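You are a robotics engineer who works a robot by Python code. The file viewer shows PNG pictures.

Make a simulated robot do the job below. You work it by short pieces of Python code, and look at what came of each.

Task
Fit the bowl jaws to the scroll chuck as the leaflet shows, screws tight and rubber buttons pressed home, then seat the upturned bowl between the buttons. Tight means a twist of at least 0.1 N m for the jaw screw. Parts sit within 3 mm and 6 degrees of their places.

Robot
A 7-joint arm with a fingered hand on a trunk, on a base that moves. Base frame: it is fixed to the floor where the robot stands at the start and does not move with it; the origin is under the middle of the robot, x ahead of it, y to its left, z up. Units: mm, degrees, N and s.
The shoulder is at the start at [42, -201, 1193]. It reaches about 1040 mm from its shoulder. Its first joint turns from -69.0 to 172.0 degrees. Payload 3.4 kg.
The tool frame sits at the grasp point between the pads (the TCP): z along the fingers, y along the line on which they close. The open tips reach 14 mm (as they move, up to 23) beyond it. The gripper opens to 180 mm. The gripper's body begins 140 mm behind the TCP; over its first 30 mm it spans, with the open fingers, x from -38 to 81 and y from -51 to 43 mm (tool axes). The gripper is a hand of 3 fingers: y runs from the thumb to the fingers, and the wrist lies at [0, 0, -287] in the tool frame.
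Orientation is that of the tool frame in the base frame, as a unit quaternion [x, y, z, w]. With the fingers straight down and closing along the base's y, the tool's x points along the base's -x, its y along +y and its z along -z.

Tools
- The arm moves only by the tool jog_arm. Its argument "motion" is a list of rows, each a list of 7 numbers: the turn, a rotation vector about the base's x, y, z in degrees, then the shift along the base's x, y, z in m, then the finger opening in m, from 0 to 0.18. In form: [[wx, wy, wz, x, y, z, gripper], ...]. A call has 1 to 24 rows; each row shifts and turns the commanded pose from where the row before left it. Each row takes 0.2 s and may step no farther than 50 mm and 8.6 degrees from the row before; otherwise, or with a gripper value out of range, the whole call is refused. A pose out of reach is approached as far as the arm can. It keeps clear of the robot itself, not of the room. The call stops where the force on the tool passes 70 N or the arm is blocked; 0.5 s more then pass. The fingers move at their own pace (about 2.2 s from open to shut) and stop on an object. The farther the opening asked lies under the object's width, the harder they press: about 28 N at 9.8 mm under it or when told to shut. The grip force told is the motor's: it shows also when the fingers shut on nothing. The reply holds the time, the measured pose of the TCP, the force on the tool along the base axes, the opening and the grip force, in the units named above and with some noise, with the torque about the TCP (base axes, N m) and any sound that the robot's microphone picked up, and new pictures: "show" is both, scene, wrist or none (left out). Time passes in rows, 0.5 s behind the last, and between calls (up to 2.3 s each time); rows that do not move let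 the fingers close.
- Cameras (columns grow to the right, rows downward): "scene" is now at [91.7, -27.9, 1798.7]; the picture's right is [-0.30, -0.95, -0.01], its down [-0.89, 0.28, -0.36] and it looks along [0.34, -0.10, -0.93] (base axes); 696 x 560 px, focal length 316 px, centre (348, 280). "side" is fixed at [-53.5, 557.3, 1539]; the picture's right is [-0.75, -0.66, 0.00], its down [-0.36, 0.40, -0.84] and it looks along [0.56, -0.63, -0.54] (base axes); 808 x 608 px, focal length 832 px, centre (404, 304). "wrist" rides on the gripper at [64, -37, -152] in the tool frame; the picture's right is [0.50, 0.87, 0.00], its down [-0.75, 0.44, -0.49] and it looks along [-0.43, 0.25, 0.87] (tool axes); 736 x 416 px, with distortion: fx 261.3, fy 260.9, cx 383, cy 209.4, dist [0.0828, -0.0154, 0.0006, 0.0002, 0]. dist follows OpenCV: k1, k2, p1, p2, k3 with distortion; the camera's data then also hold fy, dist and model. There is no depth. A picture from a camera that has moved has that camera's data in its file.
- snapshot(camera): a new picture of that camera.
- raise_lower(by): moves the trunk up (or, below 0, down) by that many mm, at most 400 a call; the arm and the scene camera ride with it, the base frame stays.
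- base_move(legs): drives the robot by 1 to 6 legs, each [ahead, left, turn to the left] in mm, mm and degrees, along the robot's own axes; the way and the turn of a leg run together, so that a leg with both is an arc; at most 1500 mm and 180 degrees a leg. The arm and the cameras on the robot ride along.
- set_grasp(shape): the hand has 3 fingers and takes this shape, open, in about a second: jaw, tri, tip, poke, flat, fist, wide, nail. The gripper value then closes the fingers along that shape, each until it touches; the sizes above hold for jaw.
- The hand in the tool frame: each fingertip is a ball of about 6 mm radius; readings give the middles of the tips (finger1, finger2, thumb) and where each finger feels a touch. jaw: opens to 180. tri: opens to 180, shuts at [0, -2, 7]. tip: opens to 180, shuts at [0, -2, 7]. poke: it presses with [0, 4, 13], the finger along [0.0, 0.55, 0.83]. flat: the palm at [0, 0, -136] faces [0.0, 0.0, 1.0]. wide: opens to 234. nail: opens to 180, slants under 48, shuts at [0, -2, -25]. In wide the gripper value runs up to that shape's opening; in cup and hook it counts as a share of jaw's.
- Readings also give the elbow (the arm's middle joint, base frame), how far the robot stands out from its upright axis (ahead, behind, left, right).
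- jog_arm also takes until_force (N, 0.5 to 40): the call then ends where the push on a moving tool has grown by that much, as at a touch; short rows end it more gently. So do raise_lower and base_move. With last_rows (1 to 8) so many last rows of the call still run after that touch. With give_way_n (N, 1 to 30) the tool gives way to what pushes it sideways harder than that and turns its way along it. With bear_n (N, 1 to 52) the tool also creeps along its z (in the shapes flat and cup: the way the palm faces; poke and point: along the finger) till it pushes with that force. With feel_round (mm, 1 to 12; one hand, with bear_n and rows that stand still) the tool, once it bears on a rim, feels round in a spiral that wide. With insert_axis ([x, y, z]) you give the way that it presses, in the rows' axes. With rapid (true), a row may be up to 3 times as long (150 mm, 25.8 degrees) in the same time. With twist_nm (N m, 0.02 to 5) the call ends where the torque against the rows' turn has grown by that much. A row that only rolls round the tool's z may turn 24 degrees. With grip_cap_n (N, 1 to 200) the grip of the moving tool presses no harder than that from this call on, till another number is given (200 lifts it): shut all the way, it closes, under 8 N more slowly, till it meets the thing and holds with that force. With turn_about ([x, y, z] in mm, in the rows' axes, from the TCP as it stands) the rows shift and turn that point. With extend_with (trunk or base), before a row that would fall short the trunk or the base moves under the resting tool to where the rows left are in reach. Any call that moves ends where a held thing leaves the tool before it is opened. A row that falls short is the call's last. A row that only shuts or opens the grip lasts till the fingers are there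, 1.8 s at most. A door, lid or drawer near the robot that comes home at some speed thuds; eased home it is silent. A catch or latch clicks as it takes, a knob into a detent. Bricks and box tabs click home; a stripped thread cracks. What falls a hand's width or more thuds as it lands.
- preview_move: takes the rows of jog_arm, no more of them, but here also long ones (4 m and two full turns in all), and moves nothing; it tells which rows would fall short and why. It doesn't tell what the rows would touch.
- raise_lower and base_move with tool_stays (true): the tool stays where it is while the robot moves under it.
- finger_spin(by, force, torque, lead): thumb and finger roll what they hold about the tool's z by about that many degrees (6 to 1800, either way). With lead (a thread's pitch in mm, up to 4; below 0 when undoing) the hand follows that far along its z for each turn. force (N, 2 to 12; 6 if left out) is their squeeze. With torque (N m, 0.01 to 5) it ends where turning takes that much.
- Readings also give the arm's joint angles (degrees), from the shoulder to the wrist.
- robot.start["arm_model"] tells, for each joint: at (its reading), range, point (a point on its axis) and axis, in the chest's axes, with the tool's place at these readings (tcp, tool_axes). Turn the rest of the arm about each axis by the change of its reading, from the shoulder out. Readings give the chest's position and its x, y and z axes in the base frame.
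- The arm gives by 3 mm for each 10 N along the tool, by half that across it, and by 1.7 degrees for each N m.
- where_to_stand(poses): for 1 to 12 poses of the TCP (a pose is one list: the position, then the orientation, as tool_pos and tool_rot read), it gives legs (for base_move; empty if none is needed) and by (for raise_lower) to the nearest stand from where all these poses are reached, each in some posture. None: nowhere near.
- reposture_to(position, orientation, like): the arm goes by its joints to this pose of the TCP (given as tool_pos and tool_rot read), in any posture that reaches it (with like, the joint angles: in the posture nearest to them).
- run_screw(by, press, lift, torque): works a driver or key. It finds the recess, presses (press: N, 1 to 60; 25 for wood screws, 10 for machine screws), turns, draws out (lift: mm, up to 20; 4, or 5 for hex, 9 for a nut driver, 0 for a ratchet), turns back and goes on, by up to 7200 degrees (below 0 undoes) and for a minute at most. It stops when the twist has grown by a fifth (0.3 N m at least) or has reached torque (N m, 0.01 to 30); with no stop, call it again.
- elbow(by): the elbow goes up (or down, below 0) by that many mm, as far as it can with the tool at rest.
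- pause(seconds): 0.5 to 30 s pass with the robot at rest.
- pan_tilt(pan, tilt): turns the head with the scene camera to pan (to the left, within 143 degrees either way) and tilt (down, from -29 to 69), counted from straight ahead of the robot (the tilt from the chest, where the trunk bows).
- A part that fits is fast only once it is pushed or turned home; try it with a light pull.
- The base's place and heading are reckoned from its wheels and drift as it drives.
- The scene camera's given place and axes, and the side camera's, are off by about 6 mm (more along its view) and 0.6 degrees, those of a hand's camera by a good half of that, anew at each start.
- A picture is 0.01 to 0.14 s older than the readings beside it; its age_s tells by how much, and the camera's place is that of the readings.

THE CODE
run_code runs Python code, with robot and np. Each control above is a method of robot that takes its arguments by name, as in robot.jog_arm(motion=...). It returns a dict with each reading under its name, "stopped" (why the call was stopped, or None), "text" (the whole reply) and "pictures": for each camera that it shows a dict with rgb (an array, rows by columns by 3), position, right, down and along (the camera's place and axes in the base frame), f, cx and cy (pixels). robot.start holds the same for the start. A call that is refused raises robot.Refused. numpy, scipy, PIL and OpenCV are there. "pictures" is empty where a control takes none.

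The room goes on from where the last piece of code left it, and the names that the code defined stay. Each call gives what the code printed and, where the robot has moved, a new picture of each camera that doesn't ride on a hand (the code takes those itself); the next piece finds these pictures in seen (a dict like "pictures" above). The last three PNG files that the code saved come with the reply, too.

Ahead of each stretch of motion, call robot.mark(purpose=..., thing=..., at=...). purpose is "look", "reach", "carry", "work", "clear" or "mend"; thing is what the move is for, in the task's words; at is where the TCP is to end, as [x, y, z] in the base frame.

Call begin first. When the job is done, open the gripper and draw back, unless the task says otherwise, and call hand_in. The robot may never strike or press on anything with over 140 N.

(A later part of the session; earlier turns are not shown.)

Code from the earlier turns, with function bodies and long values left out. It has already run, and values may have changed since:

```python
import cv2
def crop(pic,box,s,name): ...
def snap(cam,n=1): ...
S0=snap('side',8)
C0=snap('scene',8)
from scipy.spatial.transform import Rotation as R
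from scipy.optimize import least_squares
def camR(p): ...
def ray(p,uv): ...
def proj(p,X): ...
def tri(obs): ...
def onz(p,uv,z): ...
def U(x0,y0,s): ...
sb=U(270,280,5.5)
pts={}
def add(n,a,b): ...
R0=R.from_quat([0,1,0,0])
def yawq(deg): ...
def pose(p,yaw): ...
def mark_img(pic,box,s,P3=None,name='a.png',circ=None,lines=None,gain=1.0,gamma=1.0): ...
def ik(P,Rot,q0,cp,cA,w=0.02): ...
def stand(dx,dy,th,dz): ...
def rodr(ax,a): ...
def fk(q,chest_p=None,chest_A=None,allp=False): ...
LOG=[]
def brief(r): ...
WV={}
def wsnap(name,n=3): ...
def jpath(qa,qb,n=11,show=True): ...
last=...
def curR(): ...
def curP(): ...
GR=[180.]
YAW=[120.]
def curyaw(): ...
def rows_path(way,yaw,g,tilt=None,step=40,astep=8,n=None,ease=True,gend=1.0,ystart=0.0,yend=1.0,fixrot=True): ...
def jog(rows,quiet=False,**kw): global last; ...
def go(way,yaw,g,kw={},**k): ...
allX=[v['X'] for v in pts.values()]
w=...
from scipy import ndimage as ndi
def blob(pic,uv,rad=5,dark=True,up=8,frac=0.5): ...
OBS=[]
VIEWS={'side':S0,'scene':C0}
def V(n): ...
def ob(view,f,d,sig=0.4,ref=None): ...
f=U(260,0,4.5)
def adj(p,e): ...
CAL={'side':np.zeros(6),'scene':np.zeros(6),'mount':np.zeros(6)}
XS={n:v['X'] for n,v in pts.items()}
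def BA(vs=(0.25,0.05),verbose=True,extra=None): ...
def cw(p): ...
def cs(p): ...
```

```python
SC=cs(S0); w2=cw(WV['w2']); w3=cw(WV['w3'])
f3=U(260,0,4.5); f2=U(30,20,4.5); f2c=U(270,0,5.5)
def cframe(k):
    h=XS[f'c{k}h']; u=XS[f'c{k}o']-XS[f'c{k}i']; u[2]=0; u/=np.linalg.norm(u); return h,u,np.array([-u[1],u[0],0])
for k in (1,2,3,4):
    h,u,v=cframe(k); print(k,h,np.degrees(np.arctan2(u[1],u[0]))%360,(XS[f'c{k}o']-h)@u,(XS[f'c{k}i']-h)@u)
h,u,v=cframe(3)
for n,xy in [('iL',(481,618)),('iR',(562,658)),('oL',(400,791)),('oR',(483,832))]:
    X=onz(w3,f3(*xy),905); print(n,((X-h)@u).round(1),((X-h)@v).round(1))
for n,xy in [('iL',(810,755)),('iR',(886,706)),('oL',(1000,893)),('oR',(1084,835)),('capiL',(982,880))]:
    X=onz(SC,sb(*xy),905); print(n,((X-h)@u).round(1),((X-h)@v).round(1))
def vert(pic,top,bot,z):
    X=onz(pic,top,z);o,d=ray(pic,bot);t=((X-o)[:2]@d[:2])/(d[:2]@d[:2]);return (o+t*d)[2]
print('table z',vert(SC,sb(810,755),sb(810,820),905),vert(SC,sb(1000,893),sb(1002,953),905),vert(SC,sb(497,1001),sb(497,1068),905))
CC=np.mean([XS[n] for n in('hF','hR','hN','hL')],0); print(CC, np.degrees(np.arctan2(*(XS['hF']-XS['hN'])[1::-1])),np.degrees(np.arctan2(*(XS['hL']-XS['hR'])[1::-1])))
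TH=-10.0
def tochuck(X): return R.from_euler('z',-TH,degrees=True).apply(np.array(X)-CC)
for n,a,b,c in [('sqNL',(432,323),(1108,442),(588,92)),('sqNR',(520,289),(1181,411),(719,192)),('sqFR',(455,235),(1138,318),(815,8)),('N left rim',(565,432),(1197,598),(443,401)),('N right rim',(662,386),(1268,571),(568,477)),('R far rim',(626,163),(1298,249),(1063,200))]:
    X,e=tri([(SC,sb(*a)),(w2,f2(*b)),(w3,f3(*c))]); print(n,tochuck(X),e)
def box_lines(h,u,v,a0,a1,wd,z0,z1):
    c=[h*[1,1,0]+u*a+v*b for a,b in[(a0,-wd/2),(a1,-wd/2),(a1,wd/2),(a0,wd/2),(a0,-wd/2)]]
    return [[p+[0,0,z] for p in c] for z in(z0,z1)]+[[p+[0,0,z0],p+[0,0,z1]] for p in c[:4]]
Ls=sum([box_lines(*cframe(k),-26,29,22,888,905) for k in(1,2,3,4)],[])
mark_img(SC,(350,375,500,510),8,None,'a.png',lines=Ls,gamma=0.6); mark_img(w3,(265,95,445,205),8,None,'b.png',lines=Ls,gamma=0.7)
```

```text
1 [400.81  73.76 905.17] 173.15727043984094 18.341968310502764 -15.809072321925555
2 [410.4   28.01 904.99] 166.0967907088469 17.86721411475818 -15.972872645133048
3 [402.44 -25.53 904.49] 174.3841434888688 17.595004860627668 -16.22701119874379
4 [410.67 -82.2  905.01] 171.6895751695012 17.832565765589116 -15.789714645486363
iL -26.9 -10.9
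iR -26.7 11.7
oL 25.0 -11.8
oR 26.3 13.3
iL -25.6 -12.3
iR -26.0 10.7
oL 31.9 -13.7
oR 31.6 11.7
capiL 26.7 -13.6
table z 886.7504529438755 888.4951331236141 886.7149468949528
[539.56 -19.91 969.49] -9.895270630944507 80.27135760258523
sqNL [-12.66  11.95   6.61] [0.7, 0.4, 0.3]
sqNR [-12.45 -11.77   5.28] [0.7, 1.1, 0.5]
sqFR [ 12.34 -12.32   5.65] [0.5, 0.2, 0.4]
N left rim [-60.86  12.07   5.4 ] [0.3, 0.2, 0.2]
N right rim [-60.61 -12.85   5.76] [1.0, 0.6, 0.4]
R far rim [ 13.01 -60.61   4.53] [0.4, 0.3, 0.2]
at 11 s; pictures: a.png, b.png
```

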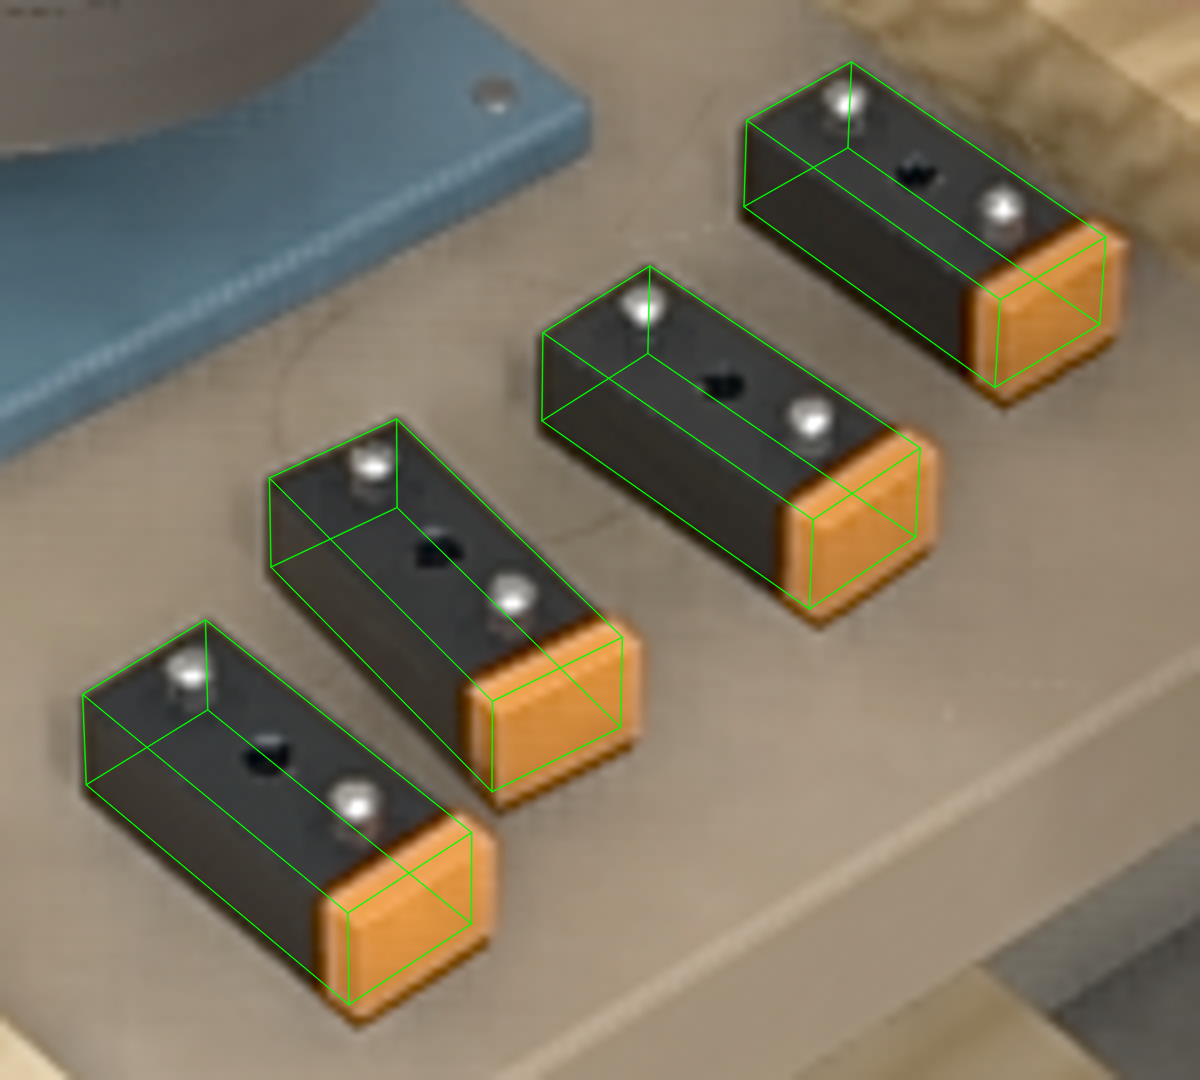

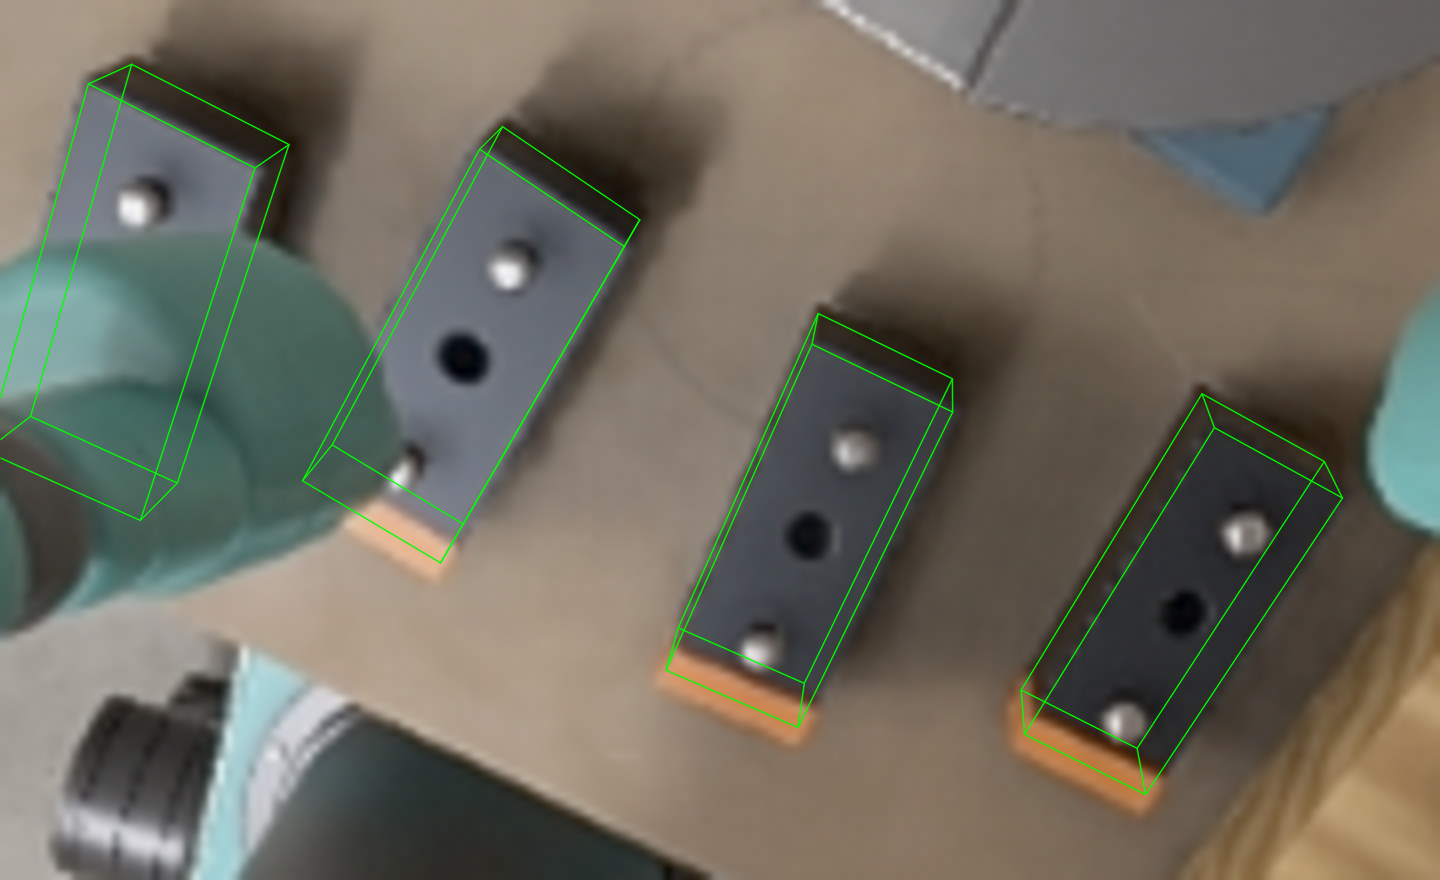

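```python
def uv2(a): return np.array([np.cos(np.radians(a)),np.sin(np.radians(a)),0.])
def carrier_grasp(k,along=0.):
    h,u,v=cframe(k); y=np.degrees(np.arctan2(u[1],u[0]))%360
    return h+u*along+6*uv2(y+90),y
p,y=carrier_grasp(3)
go([[p[0]+8,p[1],985],[p[0],p[1],932]],y,54,gend=0.6)
w=wsnap('w4'); S1=snap('side',3)
Ls=sum([box_lines(*cframe(k),-27,32,24,887,905) for k in(1,2,3,4)],[])
tp=[curP()+curR().apply(t) for t in last['fingertips']]
mark_img(cw(w),(200,40,560,330),4,tp+[XS[n] for n in XS if n[0] in 'csu'],'a.png',[(t,6) for t in tp],gamma=0.7)
mark_img(cs(S1),(330,300,540,520),5,tp,'b.png',[(t,6) for t in tp],gamma=0.8)
```

```text
tool_pos: [402.7, -30.2, 932.0] | contact_force: [0.5, 0.7, -1.0] | wrist_torque: [-0.01, -0.02, 0.01] | opening: 52.8 | finger_force: 0.0 | fingertips: [[28.9, 17.0, 6.7], [-28.1, 17.4, 6.9], [0.5, -33.3, 7.7]] | joint angles: [91.8, 35.9, -108.3, 118.1, -97.5, 74.5, -1.2] | rpy [  0.12  -0.11 174.27]
   >> joints allow a turn about the tool's z of: [170.0, -170.0]
at 13 s; pictures: scene, side, a.png, b.png
```

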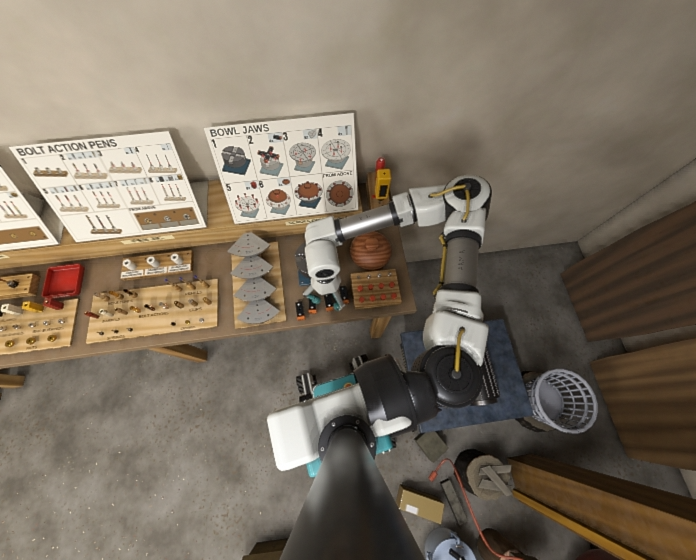

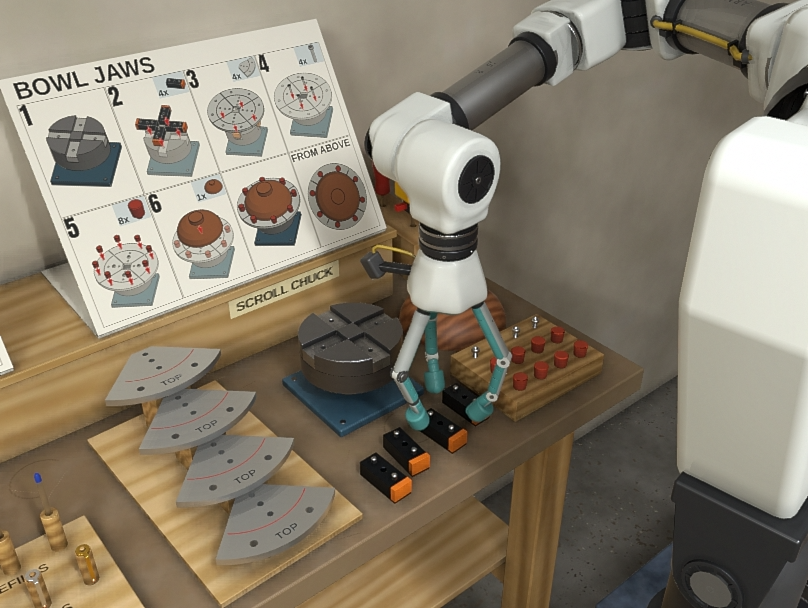

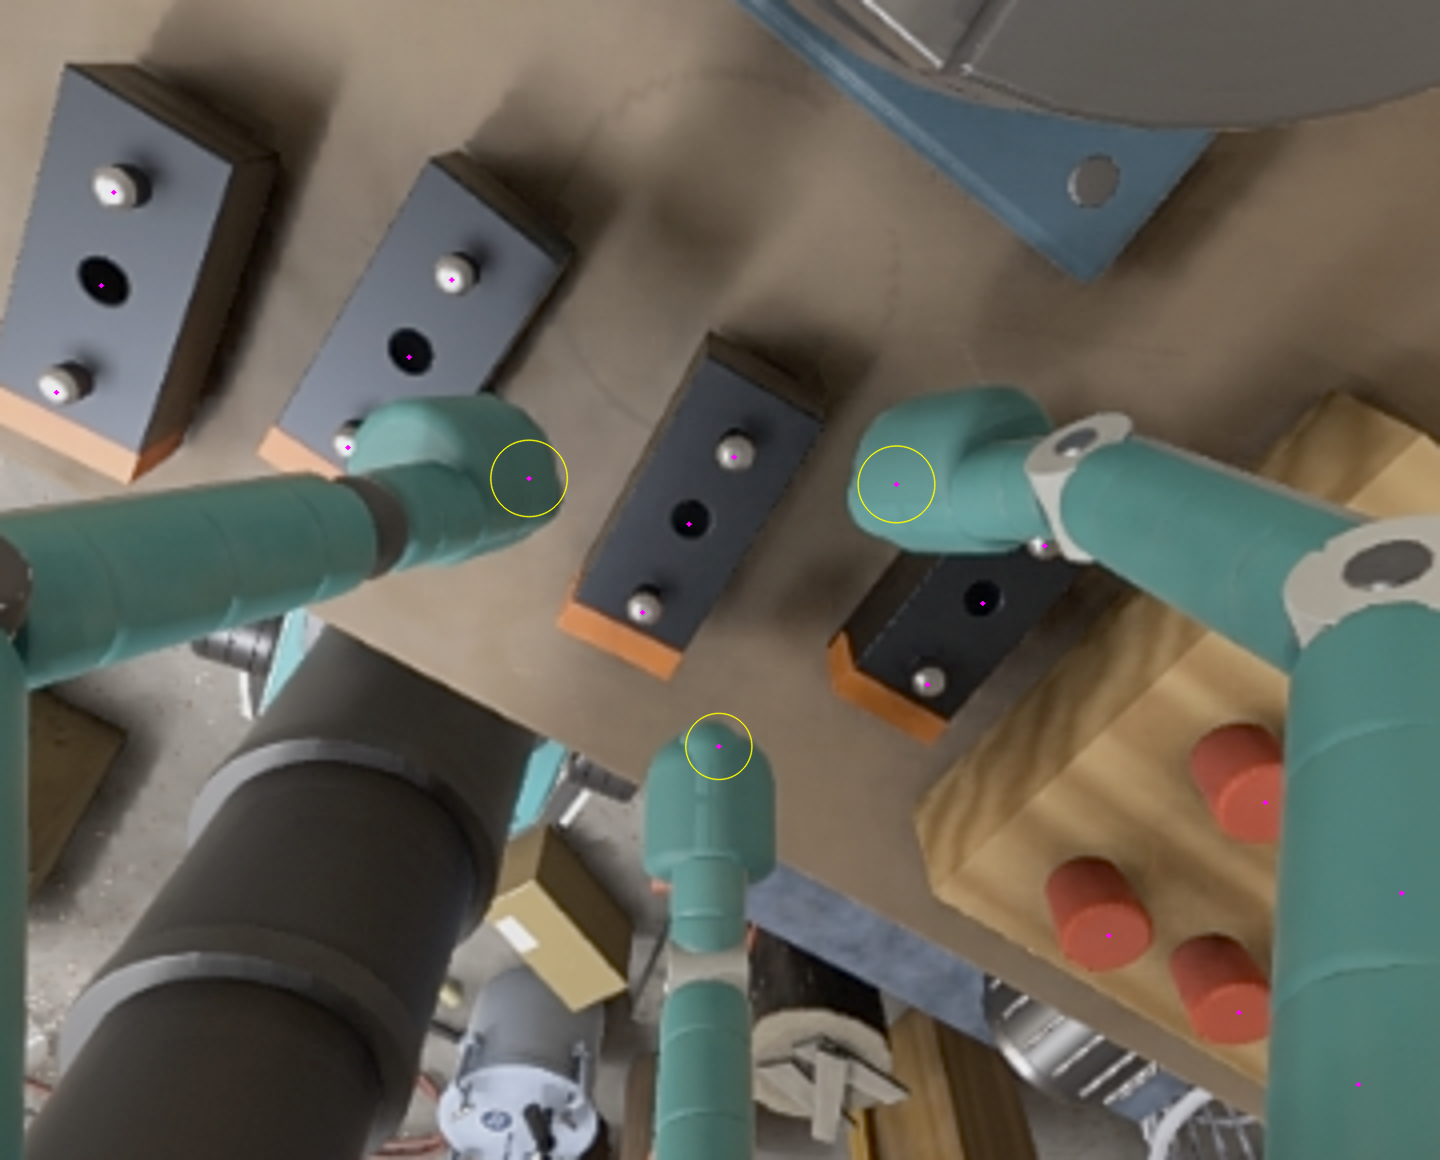

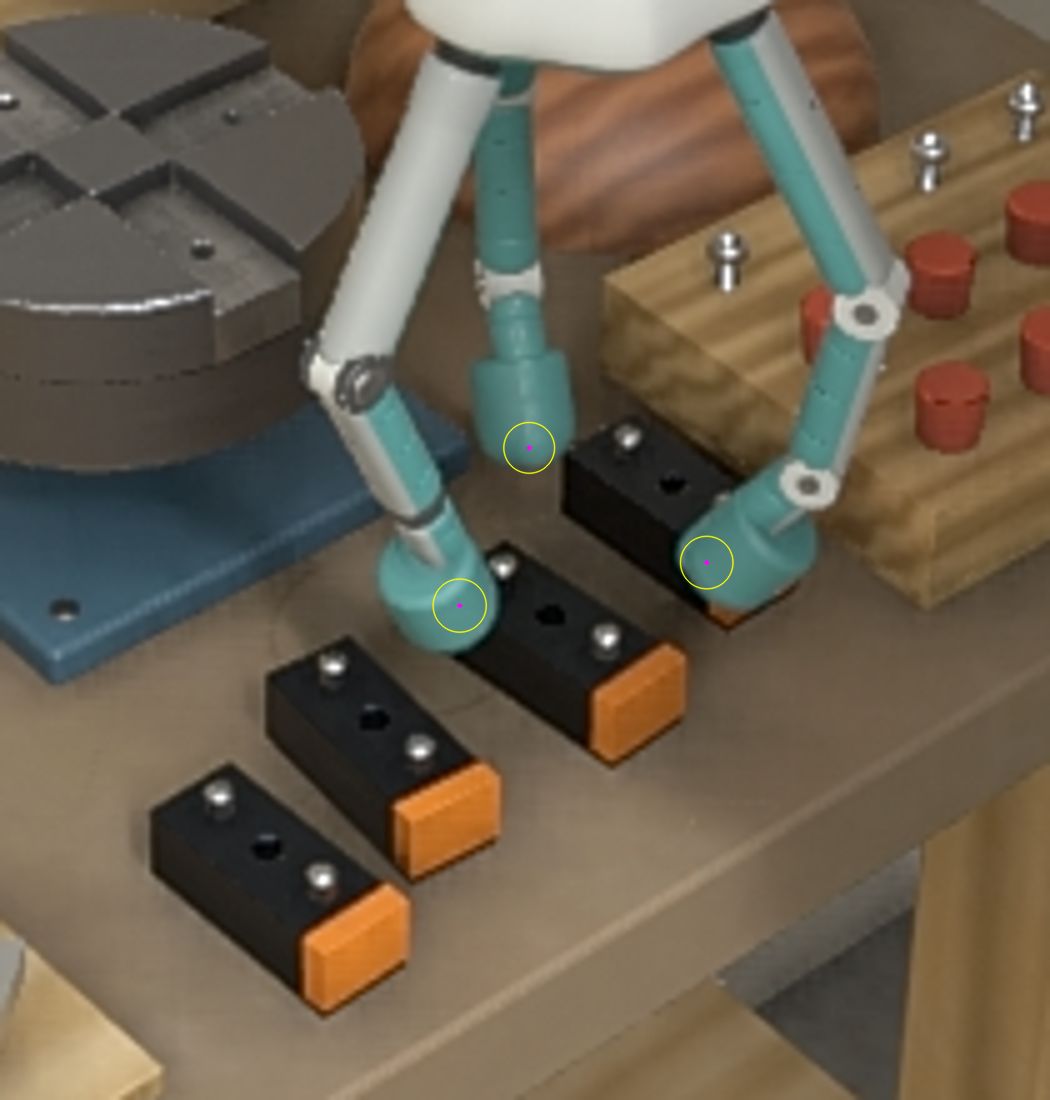

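```python
def down(dz,g=None,step=3,**kw):
    n=int(np.ceil(abs(dz)/step)); g=GR[0] if g is None else g
    return jog([[0,0,0,0,0,-dz/n/1000,g/1000]]*n,**kw)
d=p-curP()
rows=[[0,0,0,d[0]/3000,d[1]/3000,-0.005,0.054]]*3+[[0,0,0,0,0,-0.005,0.054]]*1+[[0,0,0,0,0,-0.002,0.054]]*9
r=jog(rows,until_force=2.5); print(r['text'])
w=wsnap('w5'); S1=snap('side',3)
tp=[curP()+curR().apply(t) for t in last['fingertips']]
mark_img(cw(w),(200,40,560,330),4,tp+[XS[n] for n in XS if n[0] in 'csu'],'a.png',[(t,6) for t in tp],gamma=0.7)
mark_img(cs(S1),(330,300,540,520),5,tp,'b.png',[(t,6) for t in tp],gamma=0.8)
```

```text
stopped: stopped in row 13: the force on the tool changed by as much as was asked; the commanded pose now lies on the row's line, as far along as the tool got | tool_pos: [399.1, -32.2, 895.7] | contact_force: [0.2, -0.2, 0.3] | wrist_torque: [0.0, -0.01, 0.01] | opening: 53.1 | finger_force: 0.0 | fingertips: [[28.9, 17.0, 6.7], [-29.4, 17.4, 7.3], [0.5, -33.3, 7.7]] | joint angles: [89.5, 35.0, -111.2, 116.7, -101.0, 71.4, -0.5] | rpy [  0.12  -0.11 174.27]
   >> touch: [-, [-30.3, 16.1, 15.4], -] / joints allow a turn about the tool's z of: [180.0, -170.0] / stopped in row 13: the force on the tool changed by as much as was asked; the commanded pose now lies on the row's line, as far along as the tool got
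clock: 16.5
tool_pos: [399.1, -32.2, 895.7]
tool_rot: [0.999, -0.05, -0.001, 0.001]
contact_force: [0.2, -0.2, 0.3]
wrist_torque: [0.0, -0.01, 0.01]
opening: 53.1
finger_force: 0.0
shape: jaw
fingertips: [[28.9, 17.0, 6.7], [-29.4, 17.4, 7.3], [0.5, -33.3, 7.7]]
touch: [-, [-30.3, 16.1, 15.4], -]
joint angles: [89.5, 35.0, -111.2, 116.7, -101.0, 71.4, -0.5]
elbow: [395.2, -360.1, 1304.6]
joints allow a turn about the tool's z of: [180.0, -170.0]
trunk travel left (down, up): [-428.0, 115.0]
robot x, y, heading: [39.4, 33.9, -0.1]
stands out: [468.0, 287.0, 267.0, 479.0]
chest position: [47.0, 30.5, 1320.4]
chest axes: [[0.9999, 0.0003, -0.0108], [-0.0003, 1.0, 0.0035], [0.0108, -0.0035, 0.9999]]
head pan, tilt: [-17.4, 68.8]
stopped in row 13: the force on the tool changed by as much as was asked; the commanded pose now lies on the row's line, as far along as the tool got
at 16 s; pictures: scene, side, a.png, b.png
```

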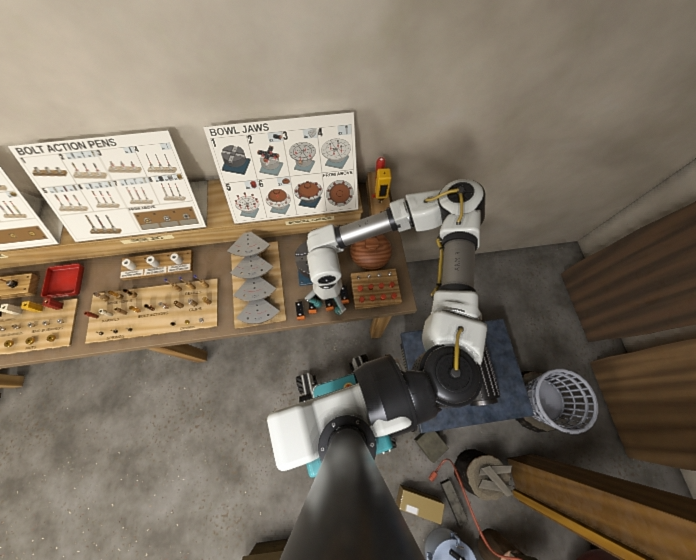

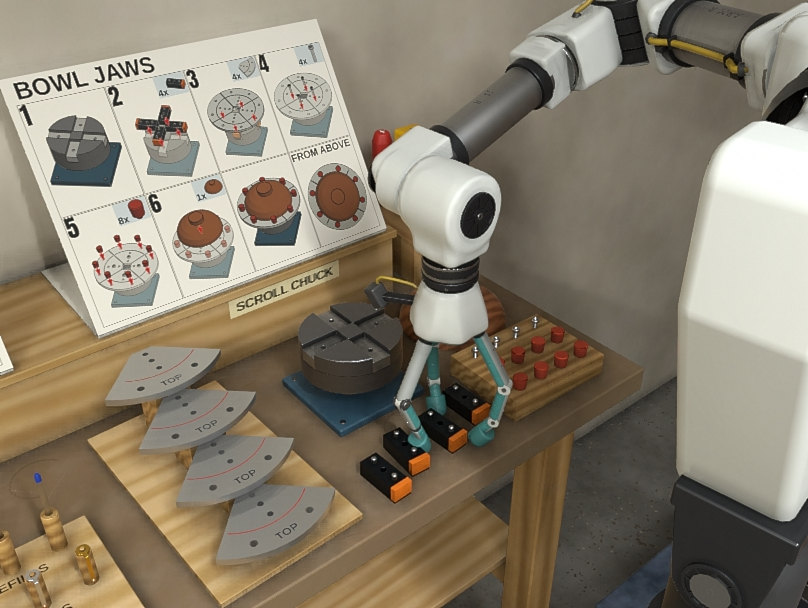

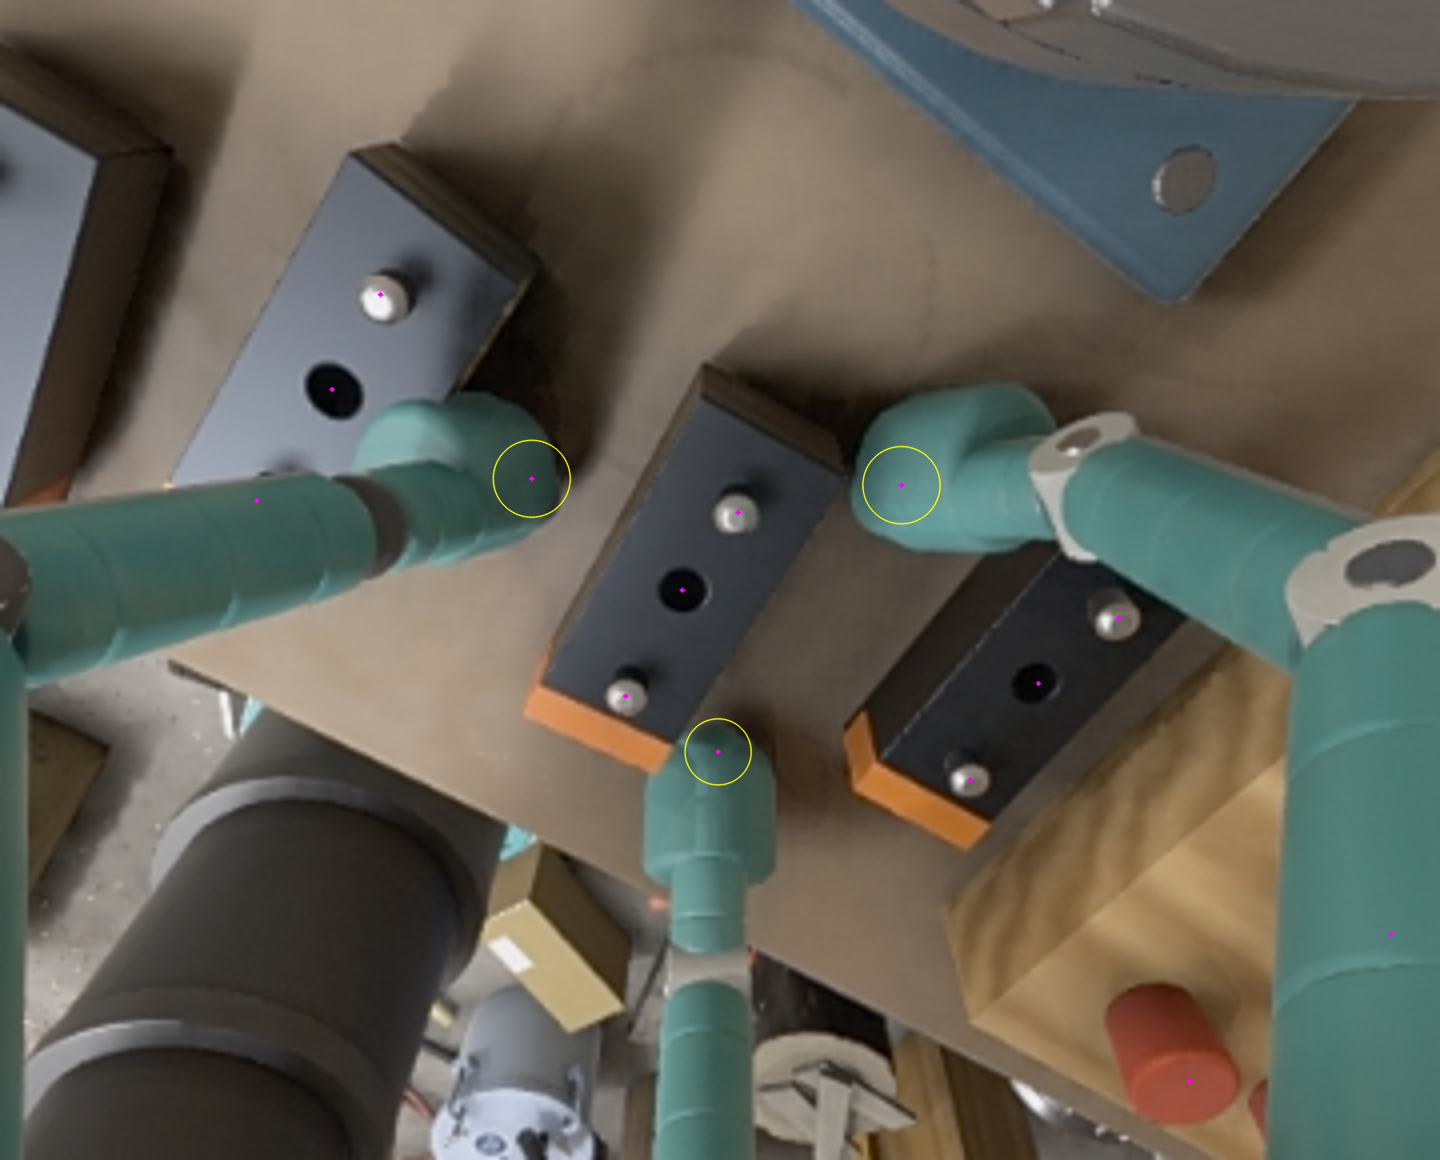

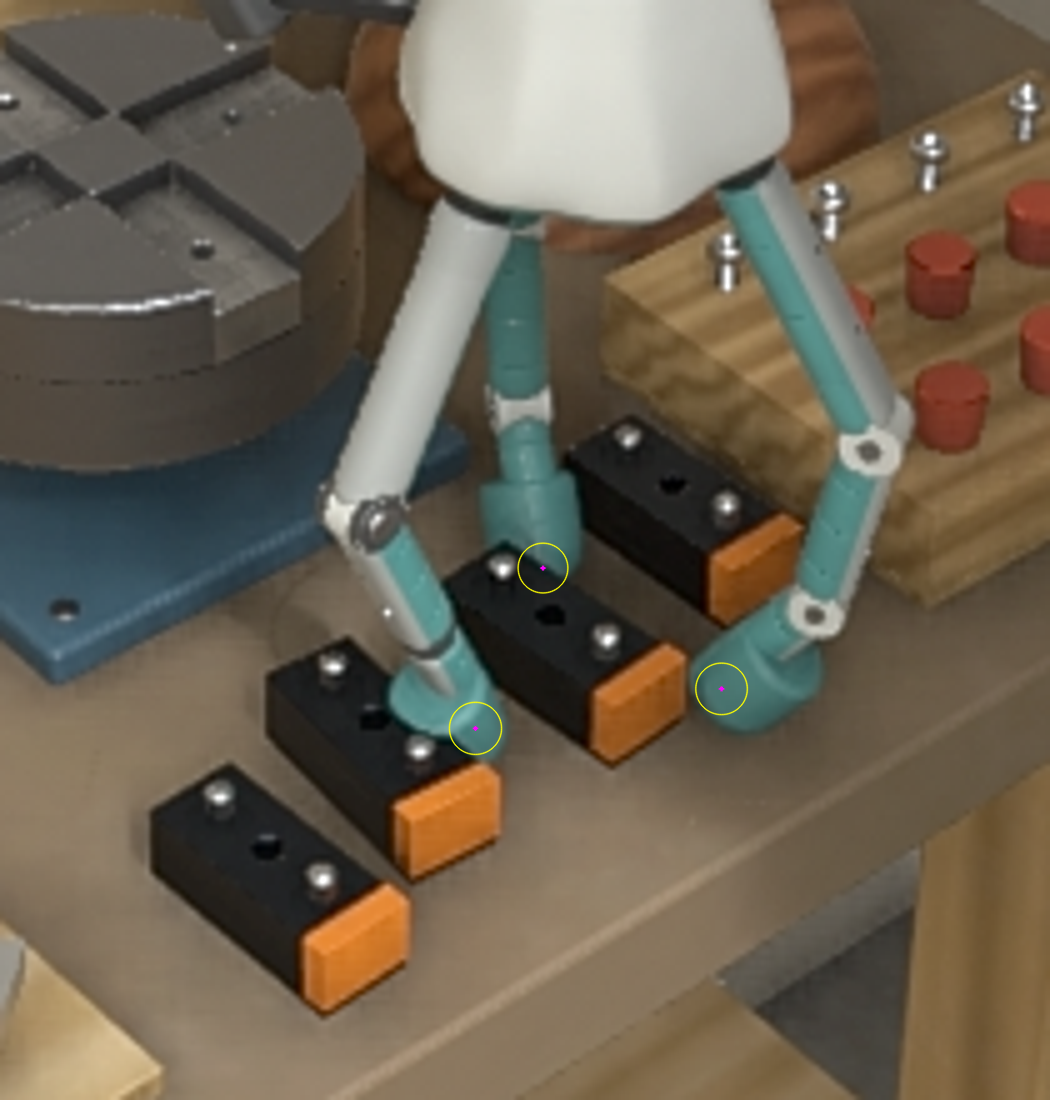

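```python
for k,w in WV.items():
    Rt=R.from_quat(w['tool_rot']); print(k,Rt.inv().apply(w['position']-w['tool_pos']), w['position'], w['tool_pos'],w['age_s'])
f=U(200,40,4)
ob('w4',f,dict(c1h=(104,280),c2h=(411,351),c3h=(690,519),c4h=(984,599)),0.2,9)
ob('w4',f,dict(c1i=(115,186),c1o=(59,385),c2i=(453,274),c3i=(735,452),c3o=(645,607),c4o=(928,681),bR=(1093,181),u5=(1106,934)),0.6)
ob('w5',f,dict(c2h=(334,390),c3h=(683,590),c4h=(1036,683)),0.2,10)
ob('w5',f,dict(c2i=(382,299),c3i=(736,513),c3o=(625,696),c4i=(1118,621),c4o=(970,779),bR=(1184,179),u5=(1184,1082)),0.6)
def ex(m,X): return np.array([(np.mean([X[f'c{k}h'][2] for k in(1,2,3,4)])-900.2)/0.8])
names=BA(extra=ex)
for n in names:
    if n[0] in 'ch': print(n,XS[n])
```

```text
w1 [  63.51  -37.29 -152.62] [ 283.8 -430.1 1507. ] [ 346.7 -392.5 1354.2] 0.036
w2 [  64.91  -38.19 -151.15] [ 524.2 -157.8 1331.6] [ 459.3 -120.2 1180.3] 0.033
w3 [  64.55  -37.48 -153.2 ] [ 511.1   -4.4 1202.2] [ 440.7  -30.4 1049.2] 0.049
w4 [  65.2   -37.11 -152.4 ] [ 471.6    0.5 1084.2] [402.7 -30.2 932. ] 0.035
w5 [  64.91  -37.98 -151.2 ] [ 467.8   -0.6 1046.7] [399.1 -32.2 895.7] 0.036
side [-0.19 -5.59 -0.3   0.35 -0.05 -0.11]
scene [ 0.86  2.26  9.61 -0.03 -0.22  0.  ]
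mount [ 2.31 -0.31  4.66  0.3  -0.17  0.09]
mount sd [1.17 0.89 1.07 0.1  0.16 0.24]  point sd [1.39 1.22 1.25]
side rms 0.12 [] 
scene rms 0.21 [] 
w2 rms 0.13 [] [ 0.    0.08 -0.09  0.02  0.03 -0.04]
w3 rms 0.16 [] [ 0.05 -0.15  0.12 -0.03 -0.03  0.02]
w4 rms 0.21 [] [-0.1   0.4   0.19  0.05  0.01  0.02]
w5 rms 0.19 [] [ 0.06 -0.29 -0.2  -0.03 -0.01 -0.  ]
c1h [401.13  74.54 900.73]
c1i [417.01  72.97 904.72]
c1o [383.12  77.01 904.94]
c2h [410.85  28.67 900.48]
c2i [426.4   25.06 904.78]
c2o [393.48  33.23 905.  ]
c3h [402.88 -25.09 899.97]
c3i [419.07 -26.62 904.72]
c3o [385.31 -23.4  905.26]
c4h [411.02 -81.68 900.34]
c4i [426.86 -84.16 904.98]
c4o [393.48 -79.27 905.35]
hF [579.78 -26.34 965.33]
hL [547.19  19.89 964.8 ]
hN [501.09 -12.61 965.42]
hR [533.78 -58.54 965.28]
at 16 s; pictures: none, as the robot has not moved
```

```python
ZT=882.2
p,y=carrier_grasp(3); d=p-curP(); print(p,y,d)
jog([[0,0,0,d[0]/2000,d[1]/2000,0.0033,0.05],[0,0,0,d[0]/2000,d[1]/2000,0.0033,0.046],[0,0,0,0,0,0,0.044],[0,0,0,0,0,0,0.024],[0,0,0,0,0,0,0.024]])
w=wsnap('w6')
tp=[curP()+curR().apply(t) for t in last['fingertips']]
mark_img(cw(w),(280,100,470,270),7,tp+[XS[n] for n in XS if n[0] in 'csu'],'a.png',[(t,6) for t in tp],gamma=0.7)
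```

```text
[402.32 -31.06 899.97] 174.5582910496694 [3.22 1.14 4.27]
tool_pos: [405.4, -30.9, 900.9] | contact_force: [-0.8, 0.3, -0.3] | wrist_torque: [0.01, 0.02, -0.04] | opening: 28.8 | finger_force: 13.6 | fingertips: [[3.5, 7.8, 1.7], [-9.7, 6.4, 3.6], [-0.3, -24.2, 6.9]] | joint angles: [90.0, 35.1, -110.6, 116.5, -100.1, 71.9, -1.1] | rpy [  0.01  -0.11 174.27]
   >> mean force: [-0.24, -0.21, 0.02] / touch: [[3.3, 4.0, 3.8], [-7.6, 3.5, 5.2], [0.6, -20.8, 7.0]] / joints allow a turn about the tool's z of: [180.0, -170.0]
at 20 s; pictures: scene, side, a.png
```

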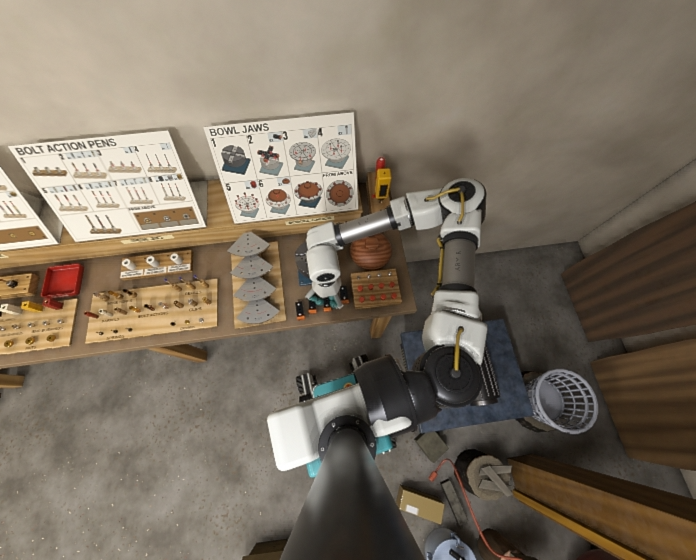

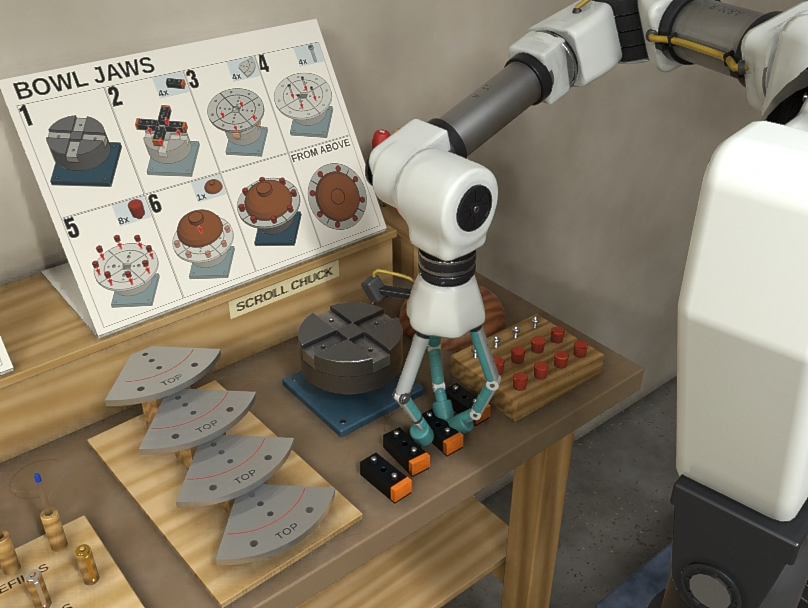

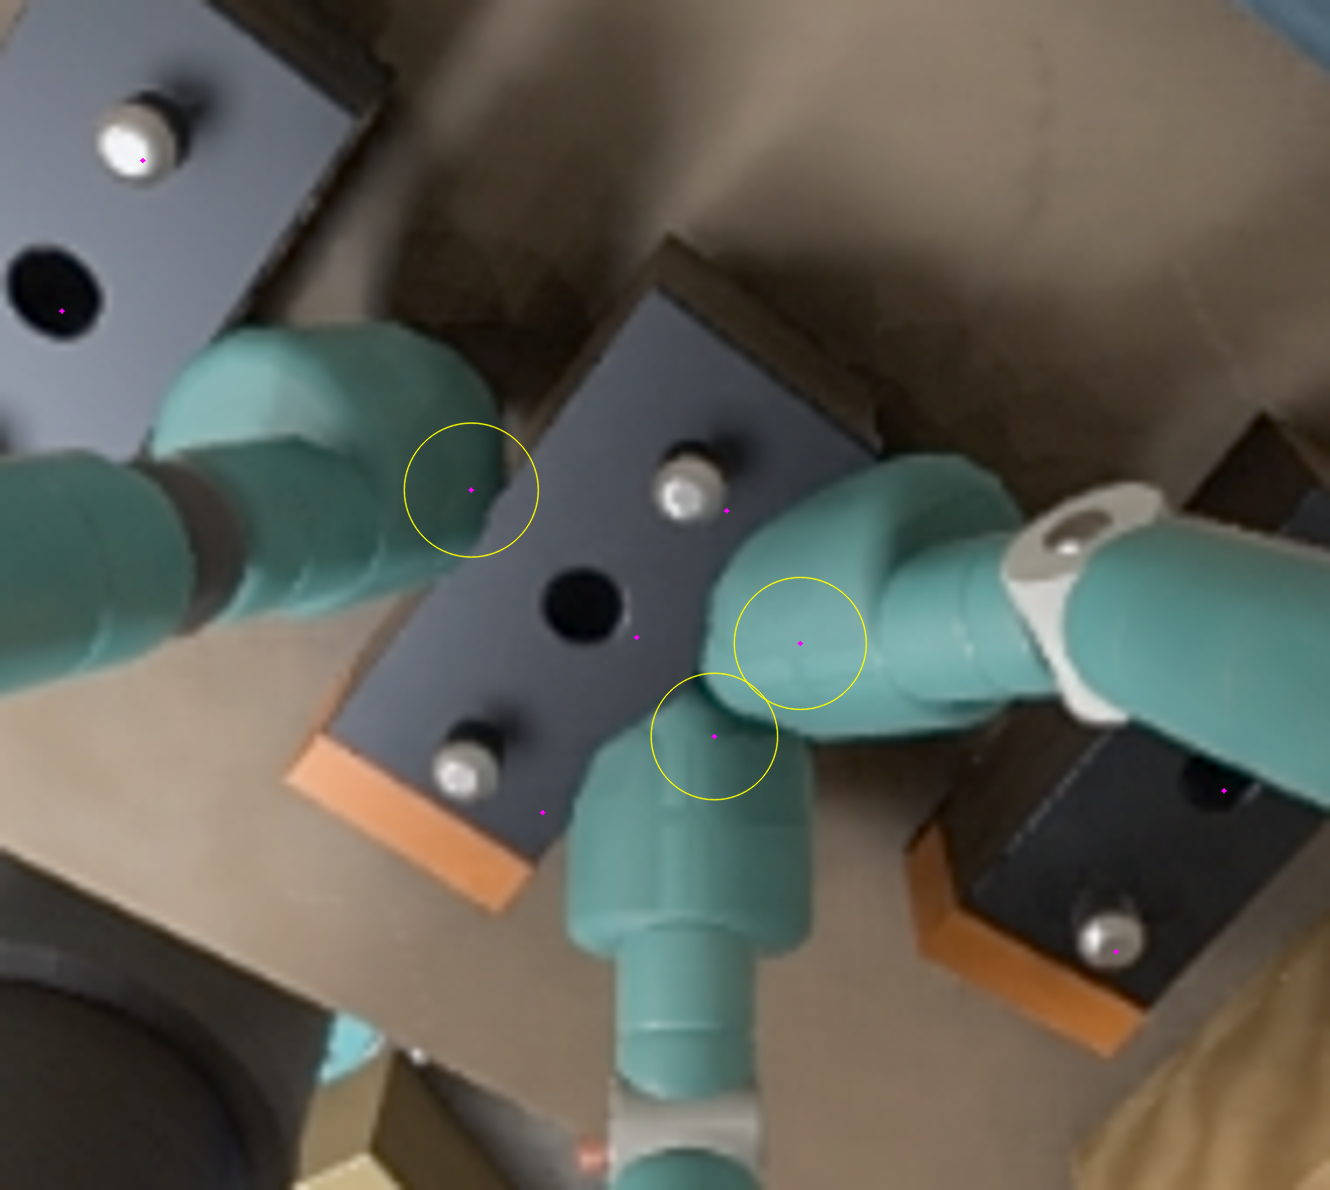

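```python
CC=np.mean([XS[n] for n in('hF','hR','hN','hL')],0); print(CC)
def slot(a,r=40): return CC+r*uv2(TH+a)
s=slot(180); tgt=s+8*uv2(260); tgt[2]=1000
robot.mark(purpose='carry',thing='jaw carrier',at=[float(tgt[0]),float(tgt[1]),984])
c=curP()
go([c+[0,0,30],[c[0]+12,c[1],985],[tgt[0]-40,tgt[1],1004],tgt],172,24,step=25)
def both(name,boxw=(250,40,520,300),boxs=(280,270,460,420),L=None,P3=None,gm=0.7):
    global w,S1
    w=wsnap(name); S1=snap('side',4); SV[name]=S1
    mark_img(cw(w),boxw,min(1400/(boxw[2]-boxw[0]),1300/(boxw[3]-boxw[1]))//0.5*0.5,P3,'a.png',lines=L,gamma=gm)
    mark_img(cs(S1),boxs,min(1400/(boxs[2]-boxs[0]),1300/(boxs[3]-boxs[1]))//0.5*0.5,P3,'b.png',lines=L,gamma=gm)
    print('scales',min(1400/(boxw[2]-boxw[0]),1300/(boxw[3]-boxw[1]))//0.5*0.5,min(1400/(boxs[2]-boxs[0]),1300/(boxs[3]-boxs[1]))//0.5*0.5)
SV={}
both('n1',P3=[XS[n] for n in('hF','hR','hL')])
```

```text
[540.46 -19.4  965.21]
tool_pos: [498.4, -20.8, 999.9] | contact_force: [-0.3, 0.1, -2.5] | wrist_torque: [-0.02, -0.01, 0.0] | opening: 29.1 | finger_force: 14.1 | fingertips: [[2.1, 7.1, 2.2], [-8.8, 6.1, 4.6], [-0.3, -24.2, 6.9]] | joint angles: [98.0, 33.6, -103.8, 103.6, -86.7, 79.4, -13.3] | rpy [  0.33   0.25 172.2 ]
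   >> touch: [[2.8, 2.9, 4.6], [-8.9, 1.1, 5.7], [-0.1, -21.3, 7.3]] / joints allow a turn about the tool's z of: [200.0, -150.0]
scales 5.0 7.5
at 22 s; pictures: scene, side, a.png, b.png
```

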